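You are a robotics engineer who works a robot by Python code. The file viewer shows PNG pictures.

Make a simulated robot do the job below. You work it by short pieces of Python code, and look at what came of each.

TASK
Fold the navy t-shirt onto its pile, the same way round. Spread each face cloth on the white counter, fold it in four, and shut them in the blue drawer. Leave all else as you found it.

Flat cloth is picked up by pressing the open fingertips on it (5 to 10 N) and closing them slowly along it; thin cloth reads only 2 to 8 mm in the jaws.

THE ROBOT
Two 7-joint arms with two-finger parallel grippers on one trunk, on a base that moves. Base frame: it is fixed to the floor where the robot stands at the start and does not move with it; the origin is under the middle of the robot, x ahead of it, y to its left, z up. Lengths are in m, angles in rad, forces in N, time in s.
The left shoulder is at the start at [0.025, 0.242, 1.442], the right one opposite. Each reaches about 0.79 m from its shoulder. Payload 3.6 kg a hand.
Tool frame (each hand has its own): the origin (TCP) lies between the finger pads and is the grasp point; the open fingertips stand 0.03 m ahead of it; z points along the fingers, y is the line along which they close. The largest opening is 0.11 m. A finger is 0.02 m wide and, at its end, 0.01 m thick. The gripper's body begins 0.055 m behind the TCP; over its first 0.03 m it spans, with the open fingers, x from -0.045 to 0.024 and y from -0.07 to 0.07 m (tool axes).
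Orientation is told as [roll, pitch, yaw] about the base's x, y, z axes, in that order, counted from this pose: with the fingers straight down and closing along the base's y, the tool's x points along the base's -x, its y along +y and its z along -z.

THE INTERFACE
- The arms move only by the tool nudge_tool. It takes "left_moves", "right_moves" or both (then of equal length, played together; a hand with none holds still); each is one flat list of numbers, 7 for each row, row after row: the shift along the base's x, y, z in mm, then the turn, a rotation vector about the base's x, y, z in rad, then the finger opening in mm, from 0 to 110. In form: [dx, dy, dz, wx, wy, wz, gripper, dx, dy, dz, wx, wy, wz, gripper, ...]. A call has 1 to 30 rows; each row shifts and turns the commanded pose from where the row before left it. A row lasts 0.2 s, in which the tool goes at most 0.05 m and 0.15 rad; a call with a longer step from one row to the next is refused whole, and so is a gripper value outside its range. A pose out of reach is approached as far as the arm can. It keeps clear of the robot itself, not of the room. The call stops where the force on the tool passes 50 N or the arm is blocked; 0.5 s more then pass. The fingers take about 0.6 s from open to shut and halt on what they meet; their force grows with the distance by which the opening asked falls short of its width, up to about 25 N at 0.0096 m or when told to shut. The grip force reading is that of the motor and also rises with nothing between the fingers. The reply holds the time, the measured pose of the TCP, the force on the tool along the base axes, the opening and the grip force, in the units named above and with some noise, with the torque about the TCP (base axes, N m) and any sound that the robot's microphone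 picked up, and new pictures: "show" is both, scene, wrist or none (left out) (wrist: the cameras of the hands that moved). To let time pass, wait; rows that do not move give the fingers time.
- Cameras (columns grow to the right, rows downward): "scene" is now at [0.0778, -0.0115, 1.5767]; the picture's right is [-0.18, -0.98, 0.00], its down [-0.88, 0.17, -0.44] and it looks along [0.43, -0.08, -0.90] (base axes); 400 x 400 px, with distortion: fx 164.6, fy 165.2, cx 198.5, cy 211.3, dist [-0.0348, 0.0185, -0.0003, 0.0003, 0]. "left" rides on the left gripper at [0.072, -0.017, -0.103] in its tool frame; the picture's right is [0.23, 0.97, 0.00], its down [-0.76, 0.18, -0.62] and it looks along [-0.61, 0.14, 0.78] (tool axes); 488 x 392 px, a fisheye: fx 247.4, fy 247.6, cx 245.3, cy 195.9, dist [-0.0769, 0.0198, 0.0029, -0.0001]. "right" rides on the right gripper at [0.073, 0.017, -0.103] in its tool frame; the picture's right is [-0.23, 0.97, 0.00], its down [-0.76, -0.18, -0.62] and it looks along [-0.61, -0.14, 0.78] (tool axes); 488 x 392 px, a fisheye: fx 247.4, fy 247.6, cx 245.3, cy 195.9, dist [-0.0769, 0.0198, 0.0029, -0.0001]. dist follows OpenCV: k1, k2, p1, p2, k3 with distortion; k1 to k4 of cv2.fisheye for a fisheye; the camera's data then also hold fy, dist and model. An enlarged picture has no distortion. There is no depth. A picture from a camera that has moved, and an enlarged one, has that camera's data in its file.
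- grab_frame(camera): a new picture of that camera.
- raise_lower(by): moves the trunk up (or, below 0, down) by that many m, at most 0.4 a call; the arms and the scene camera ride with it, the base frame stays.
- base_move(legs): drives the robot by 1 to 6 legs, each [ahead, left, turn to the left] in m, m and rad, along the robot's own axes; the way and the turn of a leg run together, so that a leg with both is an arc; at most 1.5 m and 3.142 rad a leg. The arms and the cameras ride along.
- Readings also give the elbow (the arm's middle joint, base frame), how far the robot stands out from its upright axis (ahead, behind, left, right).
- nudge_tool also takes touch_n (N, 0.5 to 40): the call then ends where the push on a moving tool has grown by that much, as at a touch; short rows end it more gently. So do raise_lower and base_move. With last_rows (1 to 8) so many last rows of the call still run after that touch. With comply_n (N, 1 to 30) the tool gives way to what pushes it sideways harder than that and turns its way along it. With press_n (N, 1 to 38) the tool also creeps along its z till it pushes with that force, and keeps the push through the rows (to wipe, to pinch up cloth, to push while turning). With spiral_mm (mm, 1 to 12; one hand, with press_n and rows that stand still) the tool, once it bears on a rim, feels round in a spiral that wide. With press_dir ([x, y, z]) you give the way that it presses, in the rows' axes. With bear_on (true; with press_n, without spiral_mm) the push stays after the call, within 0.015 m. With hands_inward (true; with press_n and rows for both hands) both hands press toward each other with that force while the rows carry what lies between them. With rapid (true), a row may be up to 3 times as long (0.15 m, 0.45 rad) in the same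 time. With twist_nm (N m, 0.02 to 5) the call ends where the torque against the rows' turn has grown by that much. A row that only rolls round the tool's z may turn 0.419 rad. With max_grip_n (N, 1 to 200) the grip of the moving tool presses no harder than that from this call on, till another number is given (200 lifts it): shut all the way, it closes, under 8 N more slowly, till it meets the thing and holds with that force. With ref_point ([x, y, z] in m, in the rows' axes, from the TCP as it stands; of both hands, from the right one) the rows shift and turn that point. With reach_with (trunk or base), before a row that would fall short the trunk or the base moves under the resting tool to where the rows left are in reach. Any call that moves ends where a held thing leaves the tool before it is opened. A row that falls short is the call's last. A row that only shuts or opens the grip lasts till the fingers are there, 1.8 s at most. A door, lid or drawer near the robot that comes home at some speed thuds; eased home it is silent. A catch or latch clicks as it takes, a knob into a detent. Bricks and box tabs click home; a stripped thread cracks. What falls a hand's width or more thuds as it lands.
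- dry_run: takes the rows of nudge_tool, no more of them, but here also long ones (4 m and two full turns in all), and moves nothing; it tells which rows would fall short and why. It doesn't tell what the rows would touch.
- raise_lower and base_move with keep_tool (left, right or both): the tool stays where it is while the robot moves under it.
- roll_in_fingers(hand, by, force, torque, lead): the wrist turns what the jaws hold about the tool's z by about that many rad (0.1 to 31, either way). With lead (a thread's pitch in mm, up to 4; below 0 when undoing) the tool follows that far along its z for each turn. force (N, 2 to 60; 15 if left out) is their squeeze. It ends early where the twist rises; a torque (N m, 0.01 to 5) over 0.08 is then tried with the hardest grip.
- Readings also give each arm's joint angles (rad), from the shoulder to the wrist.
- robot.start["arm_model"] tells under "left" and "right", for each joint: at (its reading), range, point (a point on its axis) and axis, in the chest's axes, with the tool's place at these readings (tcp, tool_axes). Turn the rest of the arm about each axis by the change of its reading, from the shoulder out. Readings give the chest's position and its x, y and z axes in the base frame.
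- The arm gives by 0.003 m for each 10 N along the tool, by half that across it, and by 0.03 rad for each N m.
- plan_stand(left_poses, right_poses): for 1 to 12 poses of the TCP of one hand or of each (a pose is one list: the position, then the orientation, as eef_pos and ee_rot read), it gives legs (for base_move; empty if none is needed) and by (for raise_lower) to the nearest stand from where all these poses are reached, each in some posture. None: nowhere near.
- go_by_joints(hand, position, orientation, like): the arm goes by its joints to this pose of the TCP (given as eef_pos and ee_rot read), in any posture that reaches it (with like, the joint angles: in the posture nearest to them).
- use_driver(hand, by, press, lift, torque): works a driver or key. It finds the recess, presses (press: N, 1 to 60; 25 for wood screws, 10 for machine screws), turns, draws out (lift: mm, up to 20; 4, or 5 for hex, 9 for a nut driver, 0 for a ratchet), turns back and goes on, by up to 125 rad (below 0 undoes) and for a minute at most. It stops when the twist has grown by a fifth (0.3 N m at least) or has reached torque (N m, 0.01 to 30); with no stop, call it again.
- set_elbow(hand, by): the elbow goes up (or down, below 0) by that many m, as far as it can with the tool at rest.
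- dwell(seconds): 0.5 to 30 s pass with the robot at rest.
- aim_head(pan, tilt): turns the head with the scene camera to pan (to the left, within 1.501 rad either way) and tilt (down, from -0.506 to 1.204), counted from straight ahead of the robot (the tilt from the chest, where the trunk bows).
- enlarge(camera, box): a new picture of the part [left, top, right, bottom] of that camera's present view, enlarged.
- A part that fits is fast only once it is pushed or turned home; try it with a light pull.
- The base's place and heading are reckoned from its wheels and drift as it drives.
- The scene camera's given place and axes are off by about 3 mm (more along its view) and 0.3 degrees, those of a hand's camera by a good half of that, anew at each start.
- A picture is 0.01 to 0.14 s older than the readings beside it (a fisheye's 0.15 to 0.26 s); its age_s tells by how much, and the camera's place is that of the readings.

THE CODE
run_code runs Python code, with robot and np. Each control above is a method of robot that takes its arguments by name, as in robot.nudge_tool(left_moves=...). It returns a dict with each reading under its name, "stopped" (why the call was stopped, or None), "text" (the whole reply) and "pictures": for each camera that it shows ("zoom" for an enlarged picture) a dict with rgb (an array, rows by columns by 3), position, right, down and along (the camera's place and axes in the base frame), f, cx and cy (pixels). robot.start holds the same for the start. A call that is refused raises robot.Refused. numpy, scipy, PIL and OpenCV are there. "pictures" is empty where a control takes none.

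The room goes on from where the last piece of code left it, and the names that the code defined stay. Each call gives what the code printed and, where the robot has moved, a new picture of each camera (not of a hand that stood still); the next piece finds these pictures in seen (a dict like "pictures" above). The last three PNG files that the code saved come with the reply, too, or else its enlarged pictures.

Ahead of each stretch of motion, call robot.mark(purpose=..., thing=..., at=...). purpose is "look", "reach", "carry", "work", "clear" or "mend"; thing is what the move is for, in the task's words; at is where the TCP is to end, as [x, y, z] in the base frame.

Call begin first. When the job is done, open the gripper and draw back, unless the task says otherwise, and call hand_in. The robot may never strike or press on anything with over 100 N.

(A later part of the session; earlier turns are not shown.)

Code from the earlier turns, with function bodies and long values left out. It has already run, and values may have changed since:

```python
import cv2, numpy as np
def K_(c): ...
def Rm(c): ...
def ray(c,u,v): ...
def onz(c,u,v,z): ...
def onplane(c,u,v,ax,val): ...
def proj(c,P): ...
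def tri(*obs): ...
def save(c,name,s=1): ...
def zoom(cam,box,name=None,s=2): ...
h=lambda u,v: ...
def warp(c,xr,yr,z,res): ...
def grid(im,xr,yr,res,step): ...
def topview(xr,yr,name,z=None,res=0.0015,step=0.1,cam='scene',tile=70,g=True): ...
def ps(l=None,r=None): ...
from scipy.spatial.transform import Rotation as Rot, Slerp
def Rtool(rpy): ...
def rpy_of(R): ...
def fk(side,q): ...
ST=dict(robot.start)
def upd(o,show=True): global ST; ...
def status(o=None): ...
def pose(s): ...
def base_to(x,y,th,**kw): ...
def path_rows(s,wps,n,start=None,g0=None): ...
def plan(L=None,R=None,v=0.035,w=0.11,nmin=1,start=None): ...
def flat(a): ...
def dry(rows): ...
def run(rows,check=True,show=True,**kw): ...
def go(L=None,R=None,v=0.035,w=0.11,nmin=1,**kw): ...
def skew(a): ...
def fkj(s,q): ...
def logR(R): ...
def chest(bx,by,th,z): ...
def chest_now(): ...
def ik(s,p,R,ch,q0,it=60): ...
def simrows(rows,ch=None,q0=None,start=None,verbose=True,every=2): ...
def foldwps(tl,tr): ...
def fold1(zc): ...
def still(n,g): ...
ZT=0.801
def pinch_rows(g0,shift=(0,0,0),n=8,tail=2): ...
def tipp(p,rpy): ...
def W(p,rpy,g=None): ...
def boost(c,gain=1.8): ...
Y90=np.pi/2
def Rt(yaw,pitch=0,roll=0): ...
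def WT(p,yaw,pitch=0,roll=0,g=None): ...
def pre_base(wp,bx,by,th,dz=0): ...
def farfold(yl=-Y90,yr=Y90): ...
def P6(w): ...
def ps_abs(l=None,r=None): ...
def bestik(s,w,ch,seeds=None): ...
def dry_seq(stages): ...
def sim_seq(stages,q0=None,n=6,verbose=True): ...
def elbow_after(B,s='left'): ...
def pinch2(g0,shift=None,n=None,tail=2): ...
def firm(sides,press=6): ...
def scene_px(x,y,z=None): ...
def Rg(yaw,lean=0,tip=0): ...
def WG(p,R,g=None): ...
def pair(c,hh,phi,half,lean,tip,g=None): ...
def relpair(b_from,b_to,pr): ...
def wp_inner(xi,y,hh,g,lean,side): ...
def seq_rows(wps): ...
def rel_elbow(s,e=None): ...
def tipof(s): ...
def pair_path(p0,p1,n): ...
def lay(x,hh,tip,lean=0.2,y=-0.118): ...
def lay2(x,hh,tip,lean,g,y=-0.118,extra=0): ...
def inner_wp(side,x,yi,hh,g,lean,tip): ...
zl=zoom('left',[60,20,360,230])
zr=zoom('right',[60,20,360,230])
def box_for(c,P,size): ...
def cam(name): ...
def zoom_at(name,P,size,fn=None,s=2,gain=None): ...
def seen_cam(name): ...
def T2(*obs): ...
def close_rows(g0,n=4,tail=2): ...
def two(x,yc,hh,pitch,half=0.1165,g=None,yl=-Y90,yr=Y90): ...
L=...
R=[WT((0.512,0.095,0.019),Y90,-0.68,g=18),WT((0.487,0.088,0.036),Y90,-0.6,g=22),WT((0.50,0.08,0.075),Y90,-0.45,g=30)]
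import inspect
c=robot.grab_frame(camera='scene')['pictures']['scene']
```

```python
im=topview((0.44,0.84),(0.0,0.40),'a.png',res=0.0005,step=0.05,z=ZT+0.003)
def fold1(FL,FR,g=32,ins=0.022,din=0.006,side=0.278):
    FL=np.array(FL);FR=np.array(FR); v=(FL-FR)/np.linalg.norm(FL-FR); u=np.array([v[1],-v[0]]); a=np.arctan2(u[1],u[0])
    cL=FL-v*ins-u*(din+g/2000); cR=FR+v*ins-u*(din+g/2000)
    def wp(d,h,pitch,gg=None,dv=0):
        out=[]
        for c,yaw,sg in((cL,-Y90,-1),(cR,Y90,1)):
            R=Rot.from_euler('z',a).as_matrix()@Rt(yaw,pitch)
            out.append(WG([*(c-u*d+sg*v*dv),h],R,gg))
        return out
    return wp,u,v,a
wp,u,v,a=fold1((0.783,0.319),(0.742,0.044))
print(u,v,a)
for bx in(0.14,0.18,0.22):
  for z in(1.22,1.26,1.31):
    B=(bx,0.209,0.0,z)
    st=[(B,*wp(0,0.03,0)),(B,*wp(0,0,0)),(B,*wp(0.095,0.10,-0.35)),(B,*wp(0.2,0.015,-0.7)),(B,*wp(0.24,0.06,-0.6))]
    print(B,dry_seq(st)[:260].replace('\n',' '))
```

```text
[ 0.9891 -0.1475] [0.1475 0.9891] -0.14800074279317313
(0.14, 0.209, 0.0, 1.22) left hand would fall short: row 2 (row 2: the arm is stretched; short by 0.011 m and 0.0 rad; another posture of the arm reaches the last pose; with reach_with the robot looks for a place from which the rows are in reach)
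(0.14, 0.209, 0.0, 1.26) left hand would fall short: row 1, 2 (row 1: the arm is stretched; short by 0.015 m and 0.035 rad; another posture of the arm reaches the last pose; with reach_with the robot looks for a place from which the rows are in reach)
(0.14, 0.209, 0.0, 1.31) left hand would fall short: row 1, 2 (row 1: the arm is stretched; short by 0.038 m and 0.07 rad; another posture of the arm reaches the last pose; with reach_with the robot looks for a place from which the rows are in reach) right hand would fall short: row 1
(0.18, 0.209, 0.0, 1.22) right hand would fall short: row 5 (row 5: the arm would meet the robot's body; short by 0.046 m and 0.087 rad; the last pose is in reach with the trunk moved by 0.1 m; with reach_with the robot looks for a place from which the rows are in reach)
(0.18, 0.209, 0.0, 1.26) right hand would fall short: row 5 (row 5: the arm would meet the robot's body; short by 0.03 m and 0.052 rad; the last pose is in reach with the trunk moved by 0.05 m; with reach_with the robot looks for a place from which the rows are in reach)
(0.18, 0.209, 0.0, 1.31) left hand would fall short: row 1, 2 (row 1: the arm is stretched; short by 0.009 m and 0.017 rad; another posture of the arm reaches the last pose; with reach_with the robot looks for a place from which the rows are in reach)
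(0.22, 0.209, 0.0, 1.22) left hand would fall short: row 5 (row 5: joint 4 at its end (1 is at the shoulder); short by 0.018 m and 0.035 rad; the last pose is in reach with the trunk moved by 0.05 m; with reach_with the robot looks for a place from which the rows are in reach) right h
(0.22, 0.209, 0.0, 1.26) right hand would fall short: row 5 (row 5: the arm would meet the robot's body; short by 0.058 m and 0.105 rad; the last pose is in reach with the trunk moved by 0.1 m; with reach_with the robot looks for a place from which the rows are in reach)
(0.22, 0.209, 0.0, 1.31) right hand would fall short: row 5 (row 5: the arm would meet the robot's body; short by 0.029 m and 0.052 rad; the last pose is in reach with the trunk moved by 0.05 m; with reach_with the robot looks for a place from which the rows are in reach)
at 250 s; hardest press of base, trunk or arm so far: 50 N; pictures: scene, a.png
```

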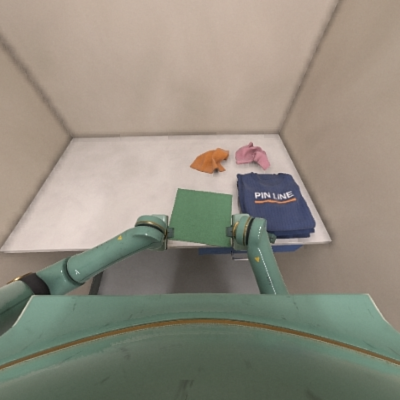

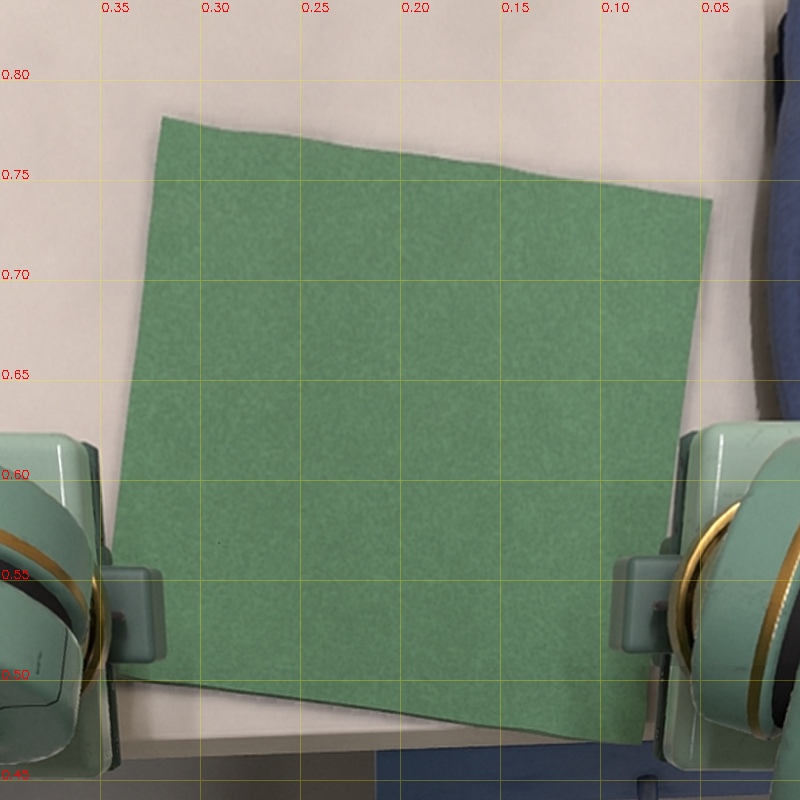

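```python
wp,u,v,a=fold1((0.782,0.319),(0.740,0.0445))
for B in[(0.17,0.24,-0.1,1.26),(0.17,0.26,-0.148,1.26),(0.18,0.26,-0.148,1.28),(0.18,0.23,-0.07,1.27),(0.19,0.22,-0.05,1.29),(0.185,0.209,0,1.27),(0.16,0.26,-0.148,1.25)]:
    st=[(B,*wp(0,0.03,0)),(B,*wp(0,0,0)),(B,*wp(0.095,0.10,-0.35)),(B,*wp(0.2,0.015,-0.7)),(B,*wp(0.23,0.015,-0.7)),(B,*wp(0.25,0.06,-0.45))]
    print(B,dry_seq(st)[:300].replace('\n',' '))
B=(0.18,0.26,-0.148,1.28)
st=[(B,*wp(0,0.03,0)),(B,*wp(0,0,0)),(B,*wp(0.095,0.10,-0.35)),(B,*wp(0.2,0.015,-0.7)),(B,*wp(0.23,0.015,-0.7)),(B,*wp(0.25,0.06,-0.45))]
_=sim_seq(st)
```

```text
(0.17, 0.24, -0.1, 1.26) every row is in reach
(0.17, 0.26, -0.148, 1.26) every row is in reach
(0.18, 0.26, -0.148, 1.28) every row is in reach
(0.18, 0.23, -0.07, 1.27) every row is in reach
(0.19, 0.22, -0.05, 1.29) every row is in reach
(0.185, 0.209, 0, 1.27) every row is in reach
(0.16, 0.26, -0.148, 1.25) every row is in reach
l 0 err 0.000 q [ 0.99  0.08 -0.86  0.78  1.24 -1.77 -0.53] elb [0.52 0.46 1.1 ] rel elb [ 0.29  0.24 -0.16] rel wr [ 0.55  0.13 -0.19]
l 1 err 0.000 q [ 1.    0.03 -0.89  0.61  1.18 -1.62 -0.64] elb [0.52 0.44 1.1 ] rel elb [ 0.29  0.23 -0.15] rel wr [ 0.56  0.13 -0.22]
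l 2 err 0.000 q [ 0.67  0.43 -0.91  1.87  1.14 -2.04  0.05] elb [0.45 0.58 1.05] rel elb [ 0.21  0.35 -0.22] rel wr [ 0.38  0.13 -0.14]
l 3 err 0.000 q [ 0.3   0.6  -1.2   2.05  0.22 -1.61  0.22] elb [0.35 0.63 1.01] rel elb [ 0.11  0.39 -0.26] rel wr [ 0.22  0.13 -0.28]
l 4 err 0.000 q [ 0.23  0.61 -1.22  2.11  0.16 -1.64  0.26] elb [0.34 0.64 1.01] rel elb [ 0.09  0.4  -0.26] rel wr [ 0.19  0.13 -0.28]
l 5 err 0.000 q [ 0.21  0.55 -1.01  2.29  0.69 -2.04  0.21] elb [0.34 0.63 1.01] rel elb [ 0.09  0.39 -0.27] rel wr [ 0.21  0.13 -0.21]
r 0 err 0.000 q [ 0.87 -0.2  -0.13  0.75  2.5   1.89  1.21] elb [0.44 0.04 1.08] rel elb [ 0.27 -0.18 -0.17] rel wr [ 0.55 -0.11 -0.19]
r 1 err 0.000 q [ 0.91 -0.21 -0.08  0.57  2.54  1.7   1.28] elb [0.44 0.05 1.09] rel elb [ 0.28 -0.17 -0.16] rel wr [ 0.55 -0.11 -0.22]
r 2 err 0.000 q [ 0.33 -0.06 -0.38  1.85  2.25  2.23  1.13] elb [0.3  0.03 0.99] rel elb [ 0.15 -0.21 -0.28] rel wr [ 0.38 -0.11 -0.14]
r 3 err 0.000 q [-0.3  -0.02 -0.45  2.02  2.33  1.23  1.69] elb [0.1  0.05 0.98] rel elb [-0.05 -0.22 -0.31] rel wr [ 0.22 -0.11 -0.28]
r 4 err 0.000 q [-0.4  -0.01 -0.47  2.08  2.3   1.19  1.73] elb [0.08 0.05 0.99] rel elb [-0.08 -0.23 -0.3 ] rel wr [ 0.19 -0.11 -0.28]
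r 5 err 0.000 q [-0.31 -0.09 -0.47  2.26  2.17  1.82  1.29] elb [0.11 0.07 0.98] rel elb [-0.05 -0.2  -0.3 ] rel wr [ 0.21 -0.11 -0.21]
at 250 s; hardest press of base, trunk or arm so far: 50 N; pictures: scene
```

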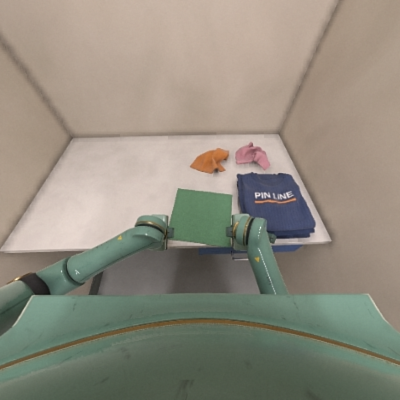

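```python
hl,hr=wp(0,0.008,0,32)
robot.mark(purpose='reach',thing='green face cloth, far corners',at=[float(x) for x in hl[0]])
base_to(0.185,0.24,-0.1)
upd(robot.raise_lower(by=1.277-ST['chest position'][2]),False)
m=wp(0.04,0.045,-0.1,32)
rows=plan([m[0],hl],[m[1],hr],v=0.04)
go([m[0],hl],[m[1],hr],v=0.04)
for s in('left','right'):
    c=robot.grab_frame(camera=s)['pictures'][s]; save(c,s[0]+'.png',1.64)
topview((0.44,0.84),(0.0,0.40),'a.png',res=0.0005,step=0.05,z=ZT+0.003)
```

```text
L [0.5634 0.327  0.9037] [ 0.45  0.   -1.69] F [-0.3, -0.4, 0.6] w 0.0297 g 0.0 elb [0.37 0.6  1.05] q [ 0.39  0.53 -1.02  2.07  0.77 -1.88  0.11]
R [0.5363 0.0725 0.9029] [-0.45 -0.    1.46] F [-0.2, 0.3, -0.4] w 0.0289 g 0.0 elb [0.18 0.02 1.  ] q [-0.09 -0.02 -0.37  2.08  2.34  1.84  1.3 ]
base [0.1827, 0.2397, -0.104] chest [0.2067, 0.2385, 1.3089] [ 0.993 -0.101 -0.061] t 251.9
  > hardest press of base, trunk or arm so far: 50 N
  > stops so far: 2
L [0.7579 0.2999 0.8394] [ 0.   -0.   -1.72] F [-0.6, -0.3, 0.4] w 0.0327 g 0.1 elb [0.51 0.43 1.09] q [ 0.96  0.01 -0.74  0.69  1.09 -1.72 -0.65]
R [0.722  0.0694 0.8384] [0.   0.   1.42] F [-0.3, -0.5, -0.8] w 0.0319 g 0.1 elb [0.44 0.04 1.07] q [ 0.8  -0.2  -0.09  0.8   2.45  1.87  1.23]
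base [0.1827, 0.2397, -0.104] chest [0.2132, 0.2377, 1.2769] [ 0.992 -0.101 -0.079] t 254.9
  > left joints allow a turn about the tool's z of: [2.269, -3.84]
  > right joints allow a turn about the tool's z of: [1.92, -4.363]
  > hardest press of base, trunk or arm so far: 50 N
  > stops so far: 2
at 255 s; hardest press of base, trunk or arm so far: 50 N; pictures: scene, right, left, l.png, r.png, a.png
```

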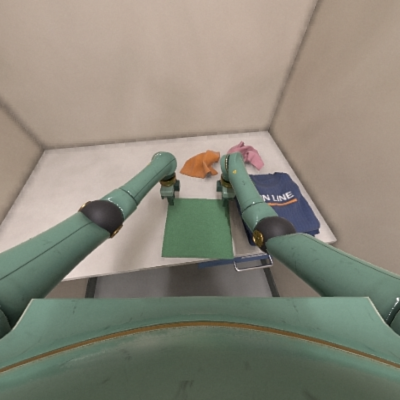

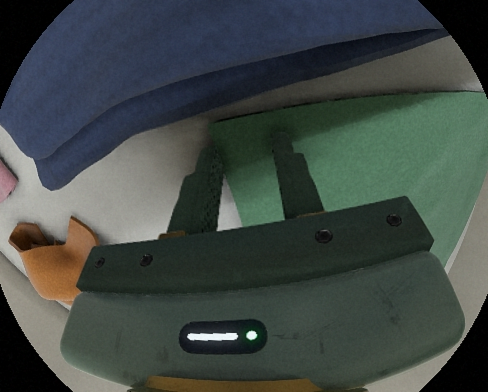

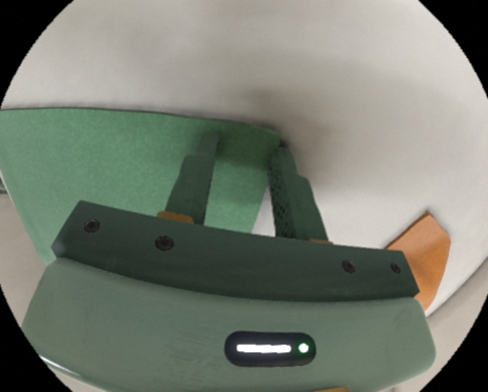

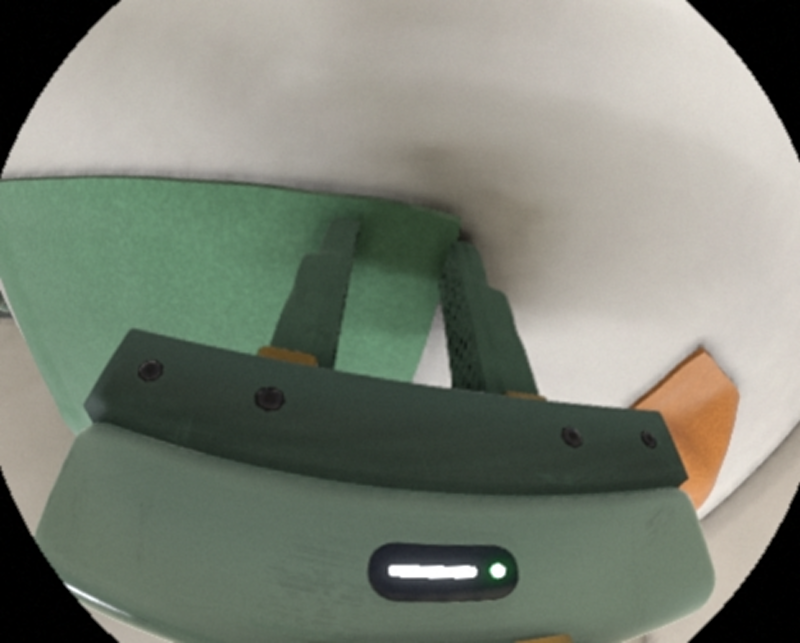

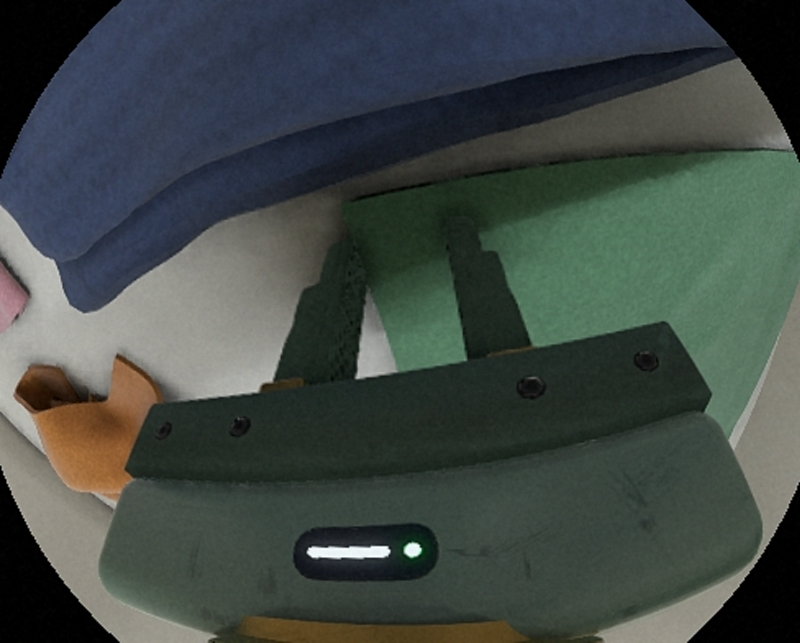

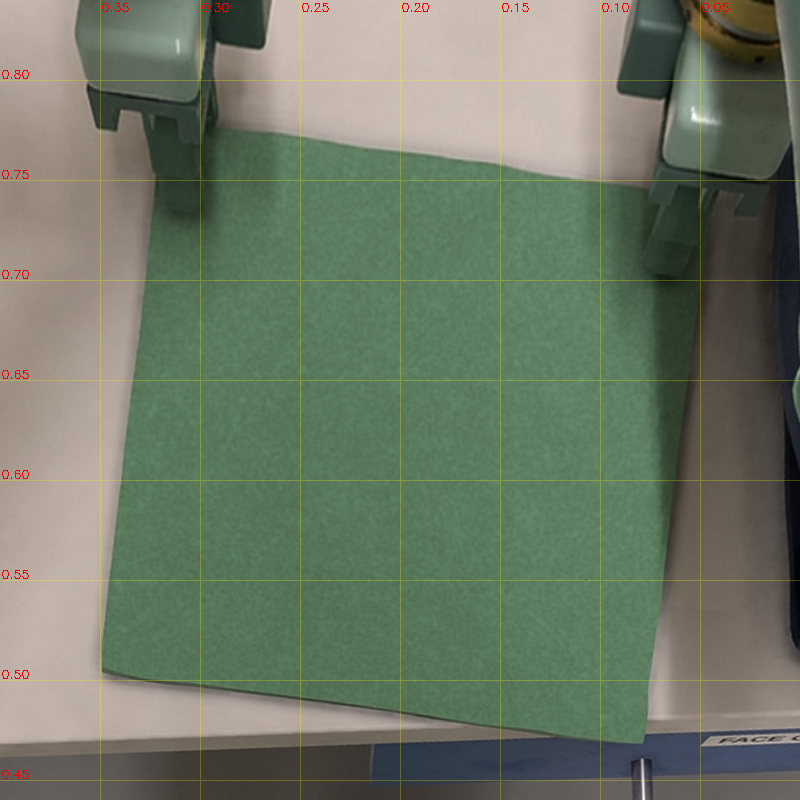

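```python
def foot(s,name,z=None,size=0.12,res=0.0002,gain=1.5):
    z=ZT+0.003 if z is None else z
    p,R=pose(s); t=p+0.03*R[:,2]; g=ST[s+'_gripper_width']
    xr=(round(t[0]-size/2,2),round(t[0]-size/2,2)+size); yr=(round(t[1]-size/2,2),round(t[1]-size/2,2)+size)
    im=topview(xr,yr,None,z=z,res=res,cam=s,tile=0)
    im=np.clip(im.astype(float)*gain,0,255).astype(np.uint8)
    im=np.ascontiguousarray(grid(im,xr,yr,res,0.02))
    for sg in(-1,1):
        P=[t+R[:,1]*sg*(g/2+b)+R[:,0]*a_ for a_,b in((-.01,0),(.01,0),(.01,.008),(-.01,.008))]
        pts=np.array([[(yr[1]-q[1])/res,(xr[1]-q[0])/res] for q in P]).astype(np.int32)
        cv2.polylines(im,[pts],True,(255,0,0),1)
    if name: save(im,name)
    return im
import cv2
save(np.concatenate([foot('left',None),foot('right',None)],1),'a.png')
```

```text
at 255 s; hardest press of base, trunk or arm so far: 50 N; pictures: a.png
```

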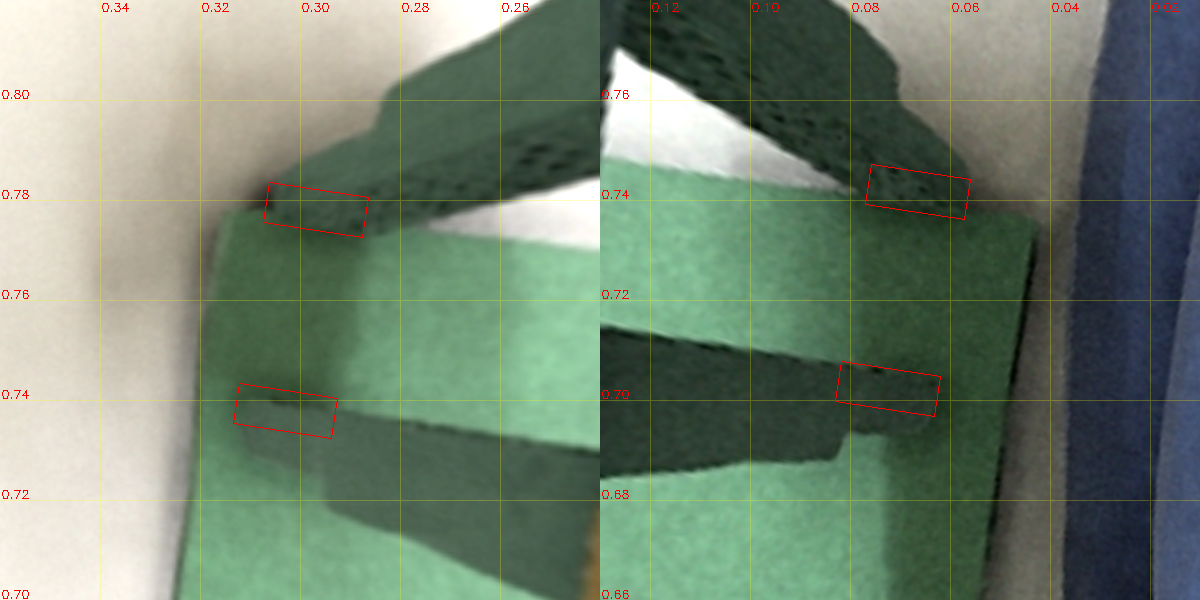

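```python
robot.mark(purpose='work',thing='green face cloth, pinch far corners',at=[0.762,0.299,0.832])
r={}
for s in('left','right'):
    a_=still(6,32); a_[0,:2]=-2*u; a_[0,2]=-2; r[s]=a_
run(r,check=False,press_n=7)
sh=[*(6*u),0]
run({s:pinch2(32,sh) for s in('left','right')},check=False,press_n=7)
firm(['left','right'])
topview((0.44,0.84),(0.0,0.40),'a.png',res=0.0005,step=0.05,z=ZT+0.003)
save(np.concatenate([zoom('left',[150,70,350,230])['rgb'],zoom('right',[150,70,350,230])['rgb']],1),'b.png',1.4)
```

```text
L [0.7557 0.3005 0.8344] [-0.    0.   -1.72] F [0.2, -0.1, 6.5] w 0.0297 g 0.0 elb [0.51 0.43 1.09] q [ 0.96 -0.   -0.75  0.66  1.08 -1.7  -0.66]
R [0.7204 0.0702 0.8311] [0.   0.   1.42] F [-0.1, -1.2, 7.5] w 0.0319 g 0.0 elb [0.44 0.04 1.07] q [ 0.8  -0.21 -0.07  0.77  2.45  1.83  1.24]
base [0.1827, 0.2397, -0.104] chest [0.2121, 0.2376, 1.2768] [ 0.992 -0.101 -0.078] t 256.6
  > left joints allow a turn about the tool's z of: [2.269, -3.84]
  > right joints allow a turn about the tool's z of: [1.92, -4.363]
  > hardest press of base, trunk or arm so far: 50 N
  > stops so far: 2
L [0.7609 0.2991 0.8344] [-0.    0.   -1.72] F [-2.4, -0.2, 8.3] w 0.0073 g 18.3 elb [0.51 0.42 1.1 ] q [ 1.   -0.03 -0.75  0.57  1.07 -1.66 -0.71]
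R [0.726  0.0696 0.8315] [ 0.   -0.01  1.42] F [-1.9, 0.5, 6.5] w 0.0038 g 7.5 elb [0.44 0.04 1.07] q [ 0.84 -0.21 -0.05  0.71  2.47  1.8   1.25]
base [0.1827, 0.2397, -0.104] chest [0.2113, 0.2378, 1.277] [ 0.992 -0.101 -0.078] t 258.2
  > left joints allow a turn about the tool's z of: [2.269, -3.84]
  > right joints allow a turn about the tool's z of: [1.745, -4.363]
  > hardest press of base, trunk or arm so far: 50 N
  > stops so far: 2
L [0.7611 0.299  0.8343] [-0.    0.   -1.72] F [-2.5, 0.0, 8.4] w 0.0073 g 17.9 elb [0.51 0.42 1.1 ] q [ 1.   -0.03 -0.75  0.58  1.07 -1.66 -0.71]
R [0.7265 0.0696 0.8318] [ 0.   -0.01  1.42] F [-0.9, 0.7, 4.5] w 0.003 g 24.9 elb [0.44 0.04 1.07] q [ 0.84 -0.21 -0.05  0.71  2.47  1.8   1.25]
base [0.1827, 0.2397, -0.104] chest [0.2117, 0.2377, 1.2769] [ 0.992 -0.101 -0.078] t 259.6
  > right joints allow a turn about the tool's z of: [1.745, -4.363]
  > hardest press of base, trunk or arm so far: 50 N
  > stops so far: 2
at 260 s; hardest press of base, trunk or arm so far: 50 N; pictures: scene, right, left, a.png, b.png
```

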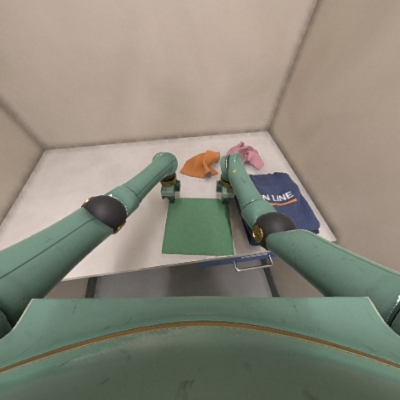

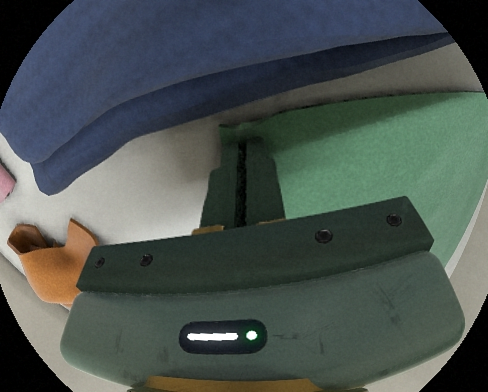

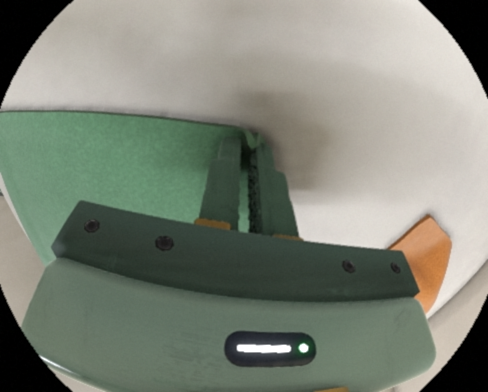

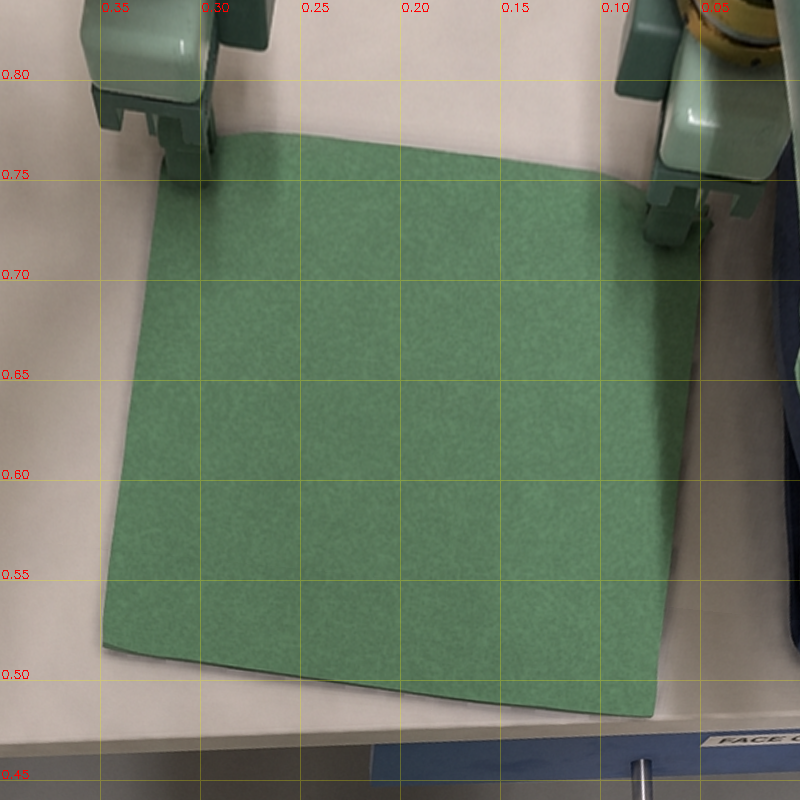

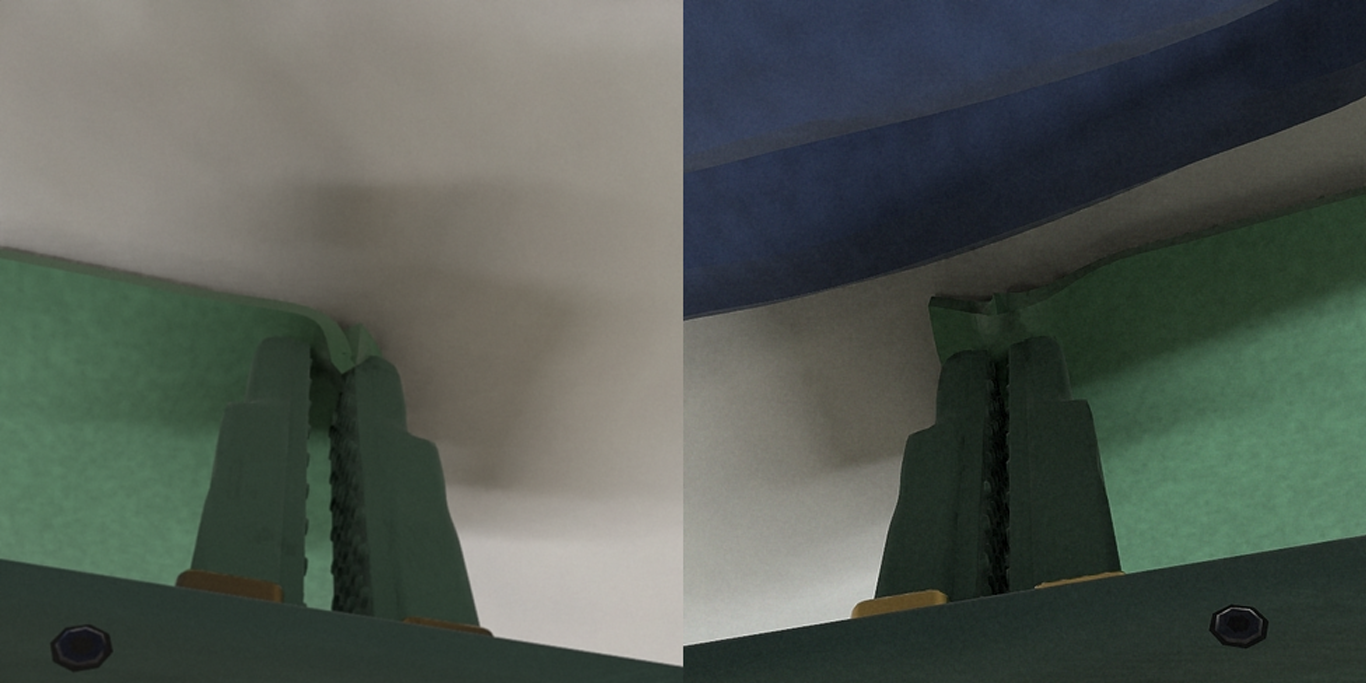

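```python
NL=np.array([0.517,0.349]); NR=np.array([0.482,0.074]); a=-0.122
u=np.array([np.cos(a),np.sin(a)]); v=np.array([-u[1],u[0]])
for s,N in(('left',NL),('right',NR)):
    t=tipof(s)[:2]-N; print(s,t@u,t@v)
def fw(NL,NR,a,s_,h,pitch,g=None,il=0.02,ir=0.024,dl=0,dr=0):
    u=np.array([np.cos(a),np.sin(a)]); v=np.array([-u[1],u[0]]); Rz=Rot.from_euler('z',a).as_matrix()
    return WG([*(NL+u*(s_+dl)-v*il),h],Rz@Rt(-Y90,pitch),g),WG([*(NR+u*(s_+dr)+v*ir),h],Rz@Rt(Y90,pitch),g)
P=[fw(NL,NR,a,*x,g=0,il=0.021,ir=0.026,dl=dl) for x,dl in(((0.225,0.025,-0.05),0.005),((0.145,0.10,-0.35),0.003),((0.085,0.062,-0.55),0),((0.045,0.022,-0.7),0))]
robot.mark(purpose='work',thing='green face cloth, first fold',at=[float(x) for x in P[-1][0][0]])
go([p[0] for p in P],[p[1] for p in P],v=0.02,w=0.07)
topview((0.44,0.84),(0.0,0.40),'a.png',res=0.0005,step=0.05,z=ZT+0.003)
for s in('left','right'):
    c=robot.grab_frame(camera=s)['pictures'][s]; save(boost(c,1.4),s[0]+'.png',1.64)
```

```text
left 0.24825153373881245 -0.019888252116016
right 0.243194004141633 0.025598514289306873
L [0.5395 0.3254 0.8437] [ 0.7  -0.   -1.69] F [-0.3, -0.8, 0.8] w 0.0038 g 8.9 elb [0.31 0.61 1.  ] q [ 0.18  0.55 -1.07  2.08  0.18 -1.59  0.08]
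R [0.5099 0.096  0.8432] [-0.7   0.    1.44] F [0.1, 0.3, -0.2] w 0.0024 g 24.8 elb [0.12 0.01 0.98] q [-0.31  0.01 -0.48  2.07  2.29  1.28  1.73]
base [0.1827, 0.2397, -0.104] chest [0.2128, 0.2379, 1.2766] [ 0.992 -0.101 -0.079] t 263.1
  > left joints allow a turn about the tool's z of: [4.363, -2.443]
  > right joints allow a turn about the tool's z of: [0.175, -6.283]
  > hardest press of base, trunk or arm so far: 50 N
  > stops so far: 2
at 263 s; hardest press of base, trunk or arm so far: 50 N; pictures: scene, right, left, a.png, l.png, r.png
```

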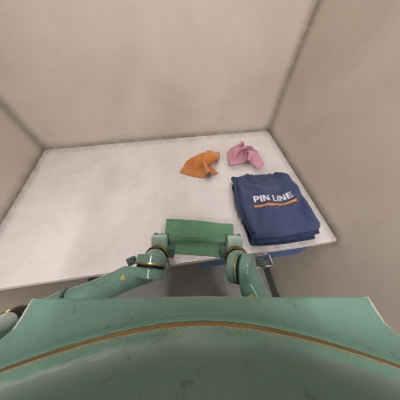

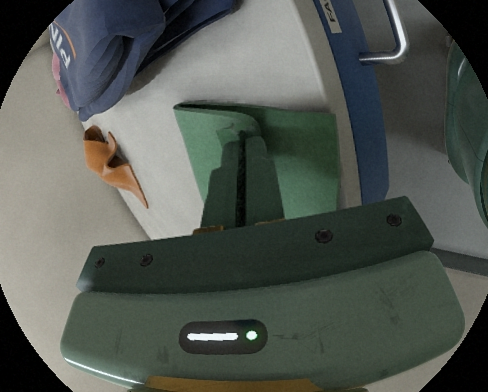

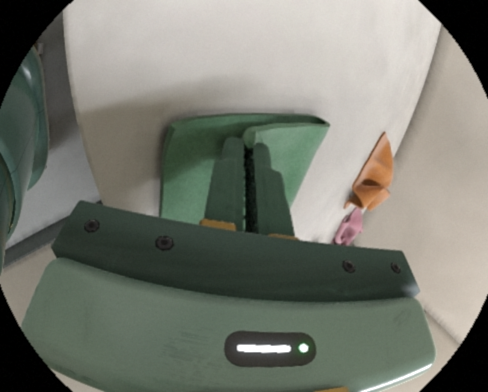

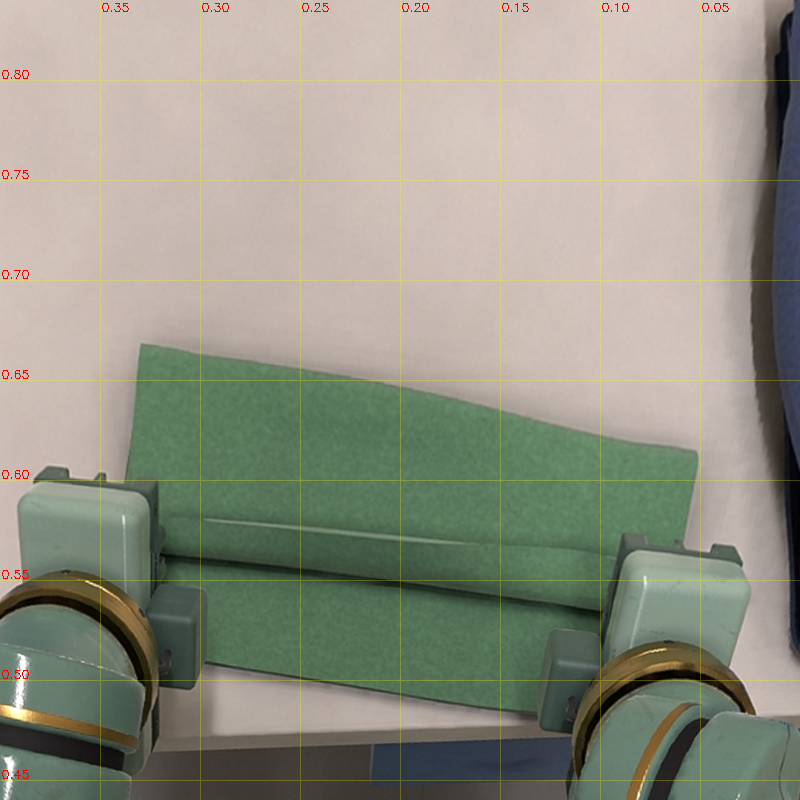

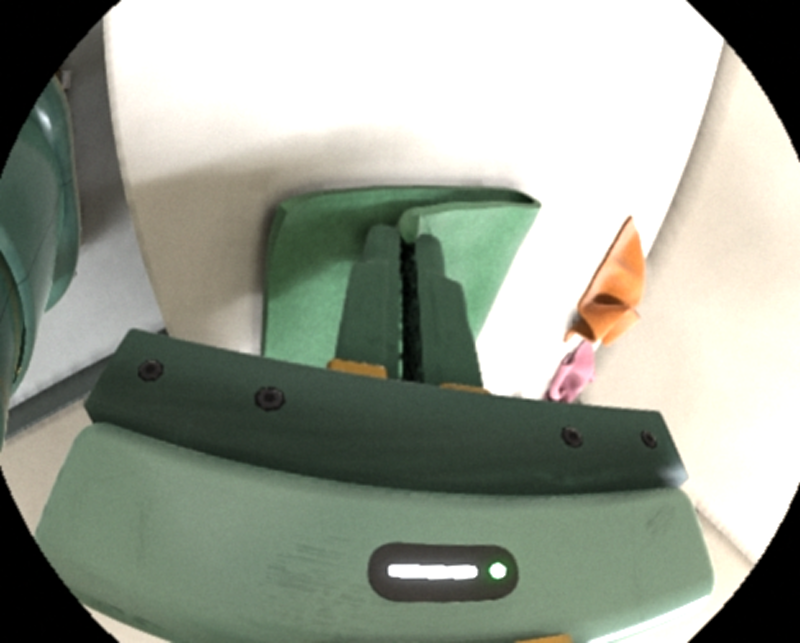

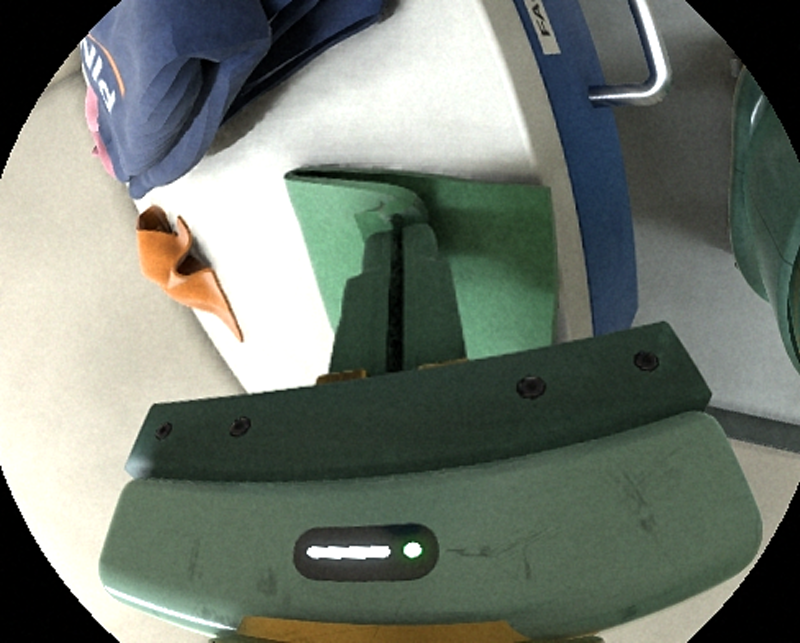

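```python
iL=topview((0.46,0.70),(0.27,0.39),None,z=ZT+0.002,res=0.0003,cam='left',tile=0)
iR=topview((0.44,0.68),(0.02,0.14),None,z=ZT+0.002,res=0.0003,cam='right',tile=0)
save(np.concatenate([grid(iL,(0.46,0.70),(0.27,0.39),0.0003,0.02),grid(iR,(0.44,0.68),(0.02,0.14),0.0003,0.02)],1),'a.png')
zl=zoom('left',[150,70,350,230]); zr=zoom('right',[160,60,360,220])
save(boost(zl,1.4),'l.png',1.64); save(boost(zr,1.4),'r.png',1.64)
```

```text
Traceback (most recent call last):
  File "code102", line 3, in <module>
    save(np.concatenate([grid(iL,(0.46,0.70),(0.27,0.39),0.0003,0.02),grid(iR,(0.44,0.68),(0.02,0.14),0.0003,0.02)],1),'a.png')
         ~~~~~~~~~~~~~~^^^^^^^^^^^^^^^^^^^^^^^^^^^^^^^^^^^^^^^^^^^^^^^^^^^^^^^^^^^^^^^^^^^^^^^^^^^^^^^^^^^^^^^^^^^^^^^
ValueError: all the input array dimensions except for the concatenation axis must match exactly, but along dimension 0, the array at index 0 has size 800 and the array at index 1 has size 801
at 263 s; hardest press of base, trunk or arm so far: 50 N; pictures: none, as the robot has not moved
```

```python
def cat(*ims):
    h=min(i.shape[0] for i in ims); return np.concatenate([np.asarray(i)[:h] for i in ims],1)
save(cat(grid(iL,(0.46,0.70),(0.27,0.39),0.0003,0.02),grid(iR,(0.44,0.68),(0.02,0.14),0.0003,0.02)),'a.png')
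zl=zoom('left',[150,70,350,230]); zr=zoom('right',[160,60,360,220])
save(boost(zl,1.4),'l.png',1.64); save(boost(zr,1.4),'r.png',1.64)
```

```text
at 263 s; hardest press of base, trunk or arm so far: 50 N; pictures: a.png, l.png, r.png
```

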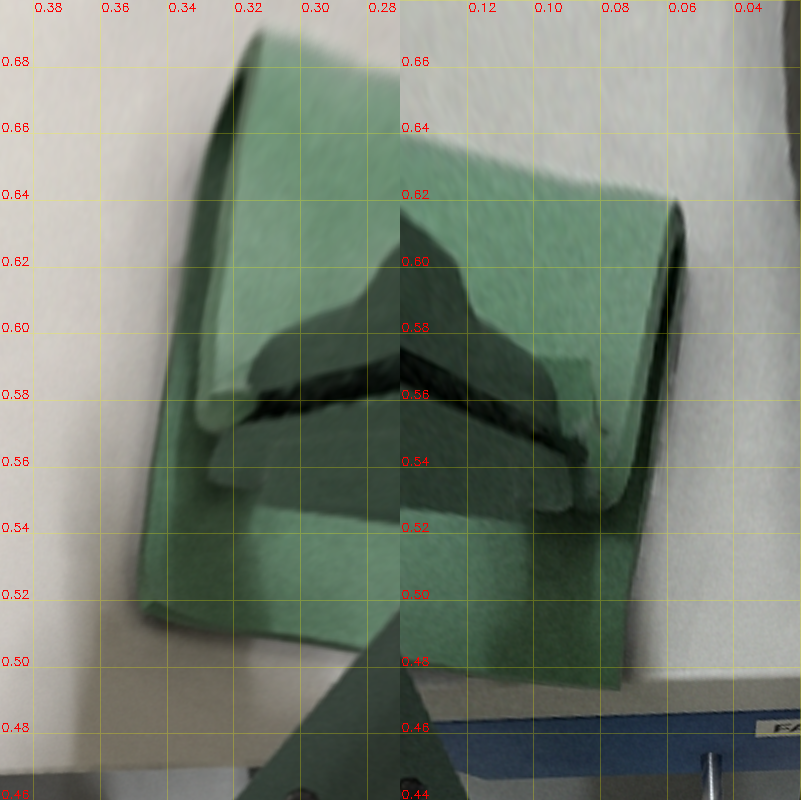

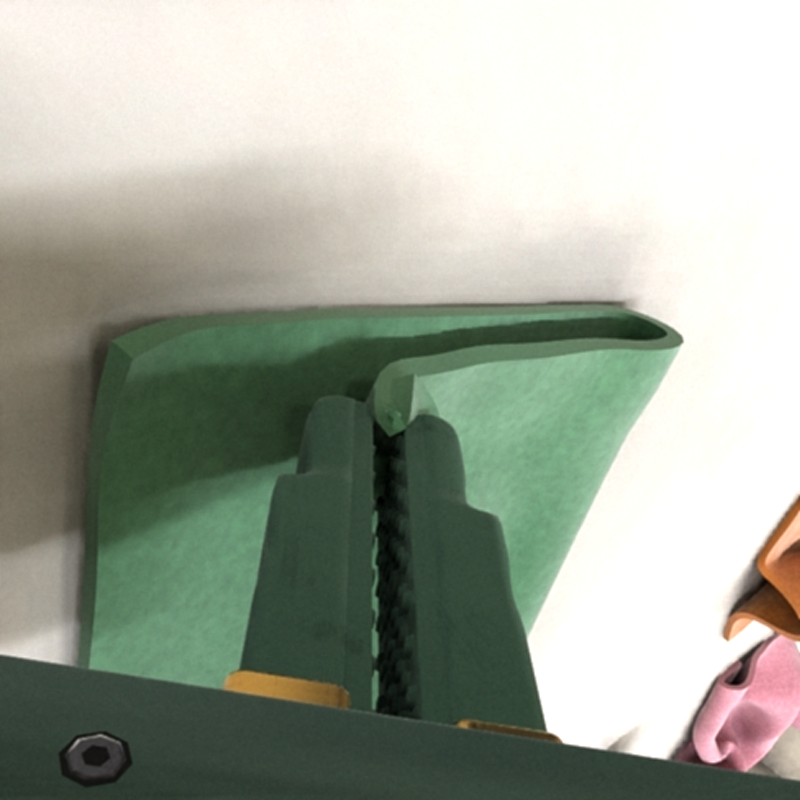

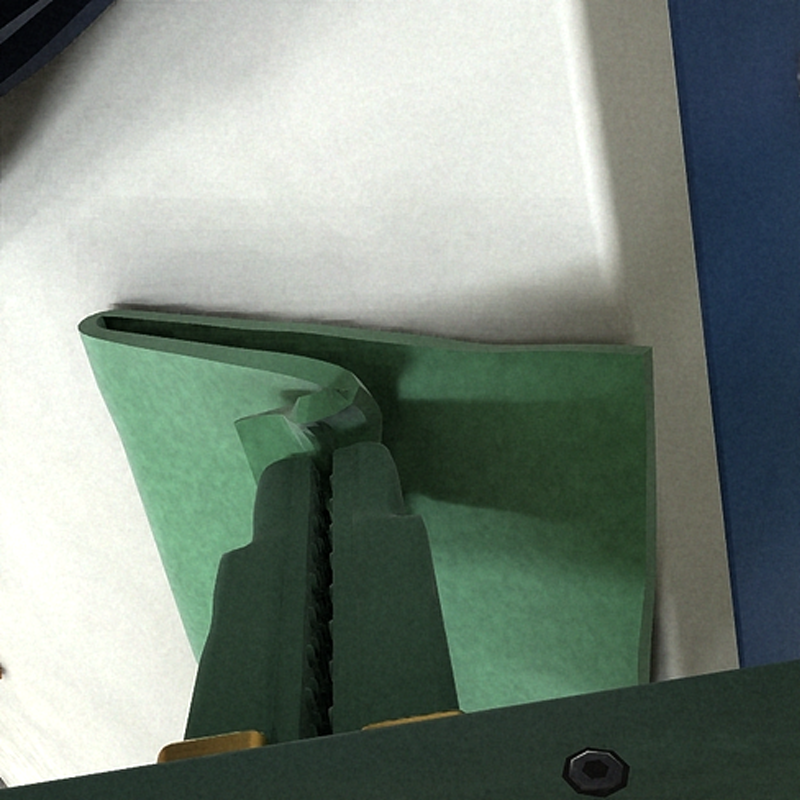

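```python
e=fw(NL,NR,a,0.04,0.019,-0.72,g=0,il=0.019,ir=0.024,dl=-0.014)
go([e[0]],[e[1]],v=0.008,w=0.07)
topview((0.44,0.84),(0.0,0.40),'a.png',res=0.0005,step=0.05,z=ZT+0.003)
zl=zoom('left',[150,70,350,230]); zr=zoom('right',[160,60,360,220])
save(cat(boost(zl,1.4),boost(zr,1.4)),'l.png',1.3)
```

```text
L [0.5209 0.3294 0.8422] [ 0.72 -0.   -1.69] F [-0.2, -1.2, 0.8] w 0.0038 g 9.1 elb [0.3  0.62 1.  ] q [ 0.14  0.57 -1.09  2.11  0.1  -1.58  0.11]
R [0.5049 0.0952 0.8421] [-0.71  0.    1.44] F [0.5, 0.8, -0.4] w 0.0024 g 25.3 elb [0.11 0.01 0.98] q [-0.33  0.02 -0.48  2.07  2.29  1.25  1.75]
base [0.1827, 0.2397, -0.104] chest [0.2127, 0.2379, 1.2765] [ 0.992 -0.101 -0.079] t 264.2
  > left joints allow a turn about the tool's z of: [4.363, -2.618]
  > right joints allow a turn about the tool's z of: [0.175, -6.283]
  > hardest press of base, trunk or arm so far: 50 N
  > stops so far: 2
at 264 s; hardest press of base, trunk or arm so far: 50 N; pictures: scene, right, left, a.png, l.png
```

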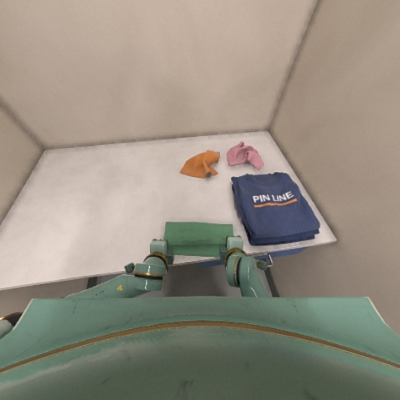

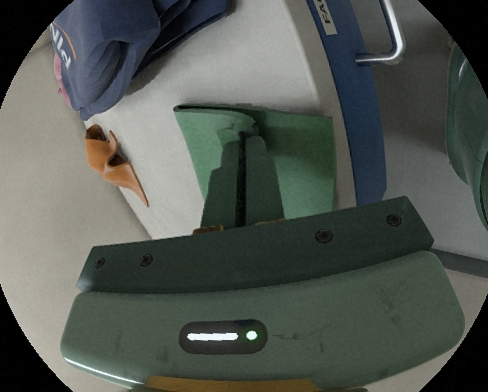

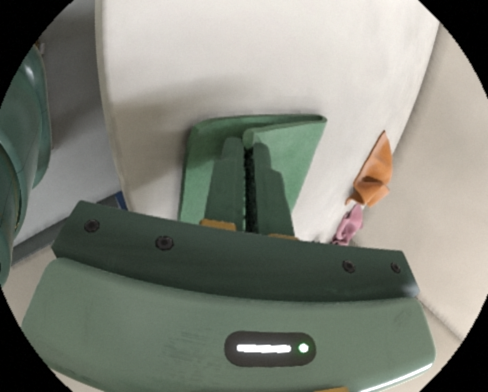

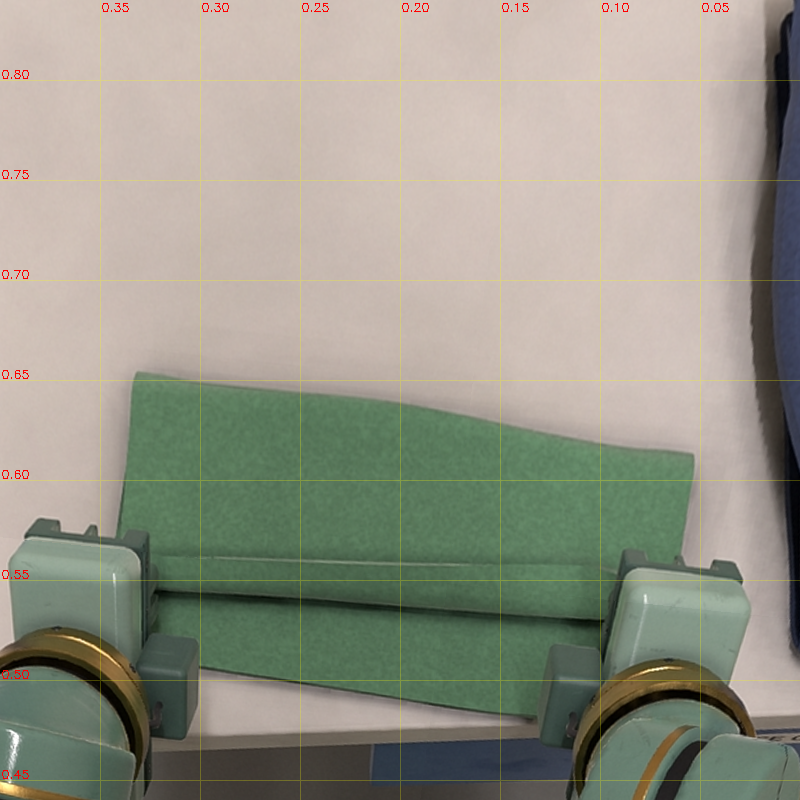

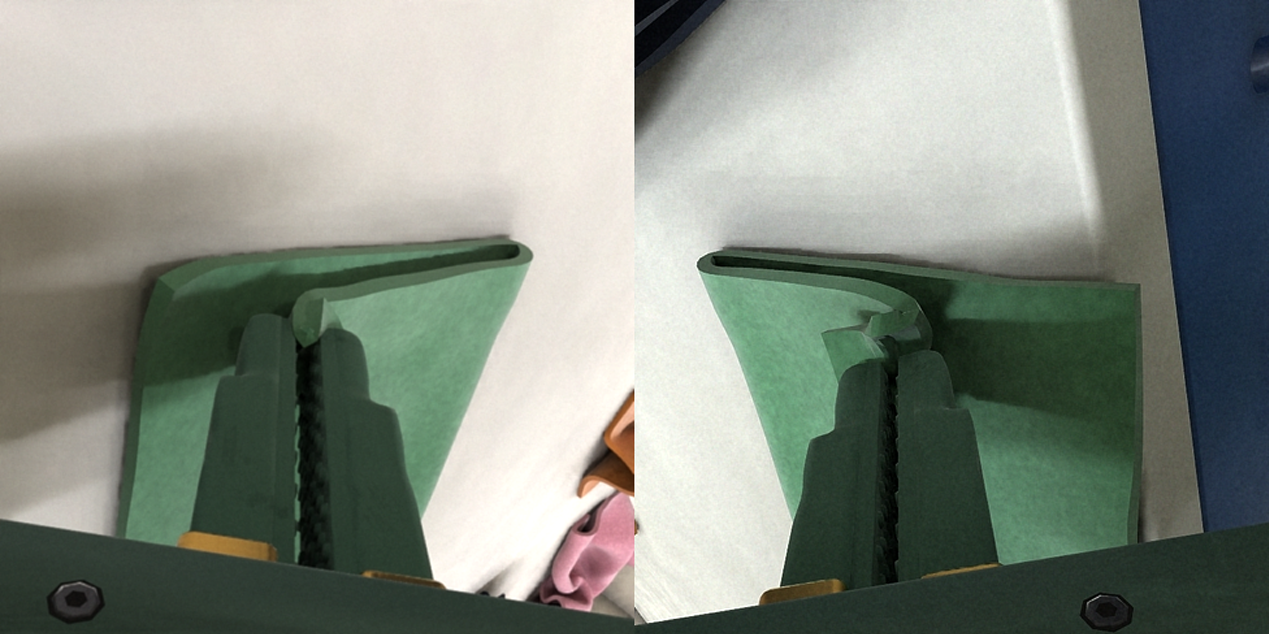

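```python
P=[fw(NL,NR,a,*x,g=g,il=0.019,ir=0.024,dl=dl) for x,g,dl in(((0.039,0.021,-0.72),14,-0.014),((0.018,0.023,-0.68),20,-0.012),((-0.002,0.035,-0.58),22,-0.005),((-0.005,0.065,-0.4),24,0))]
rows=plan([p[0] for p in P],[p[1] for p in P],v=0.012,w=0.06)
rows={s:np.r_[still(2,14),r_] for s,r_ in rows.items()}
for s in rows: rows[s][2:,6]=np.maximum(rows[s][2:,6],14)
print(dry(rows))
robot.mark(purpose='clear',thing='green face cloth',at=[float(x) for x in P[-1][0][0]])
run(rows)
topview((0.44,0.84),(0.0,0.40),'a.png',res=0.0005,step=0.05,z=ZT+0.005)
for s in('left','right'):
    c=robot.grab_frame(camera=s)['pictures'][s]; save(boost(c,1.3),s[0]+'.png',1.64)
```

```text
every row is in reach
L [0.4984 0.3323 0.8938] [ 0.4  0.  -1.7] F [-0.3, -0.2, 0.5] w 0.0248 g 0.1 elb [0.29 0.58 0.98] q [ 0.1   0.43 -0.83  2.3   0.74 -2.15  0.06]
R [0.4692 0.0998 0.8937] [-0.41  0.    1.46] F [0.0, -0.2, -0.4] w 0.0232 g 0.1 elb [0.13 0.02 0.97] q [-0.25 -0.03 -0.5   2.3   2.13  2.    1.27]
base [0.1827, 0.2397, -0.104] chest [0.2129, 0.238, 1.2762] [ 0.992 -0.101 -0.079] t 267.0
  > left joints allow a turn about the tool's z of: [4.189, -1.745]
  > right joints allow a turn about the tool's z of: [0.0, -5.585]
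  > hardest press of base, trunk or arm so far: 50 N
  > stops so far: 2
at 267 s; hardest press of base, trunk or arm so far: 50 N; pictures: scene, right, left, a.png, l.png, r.png
```

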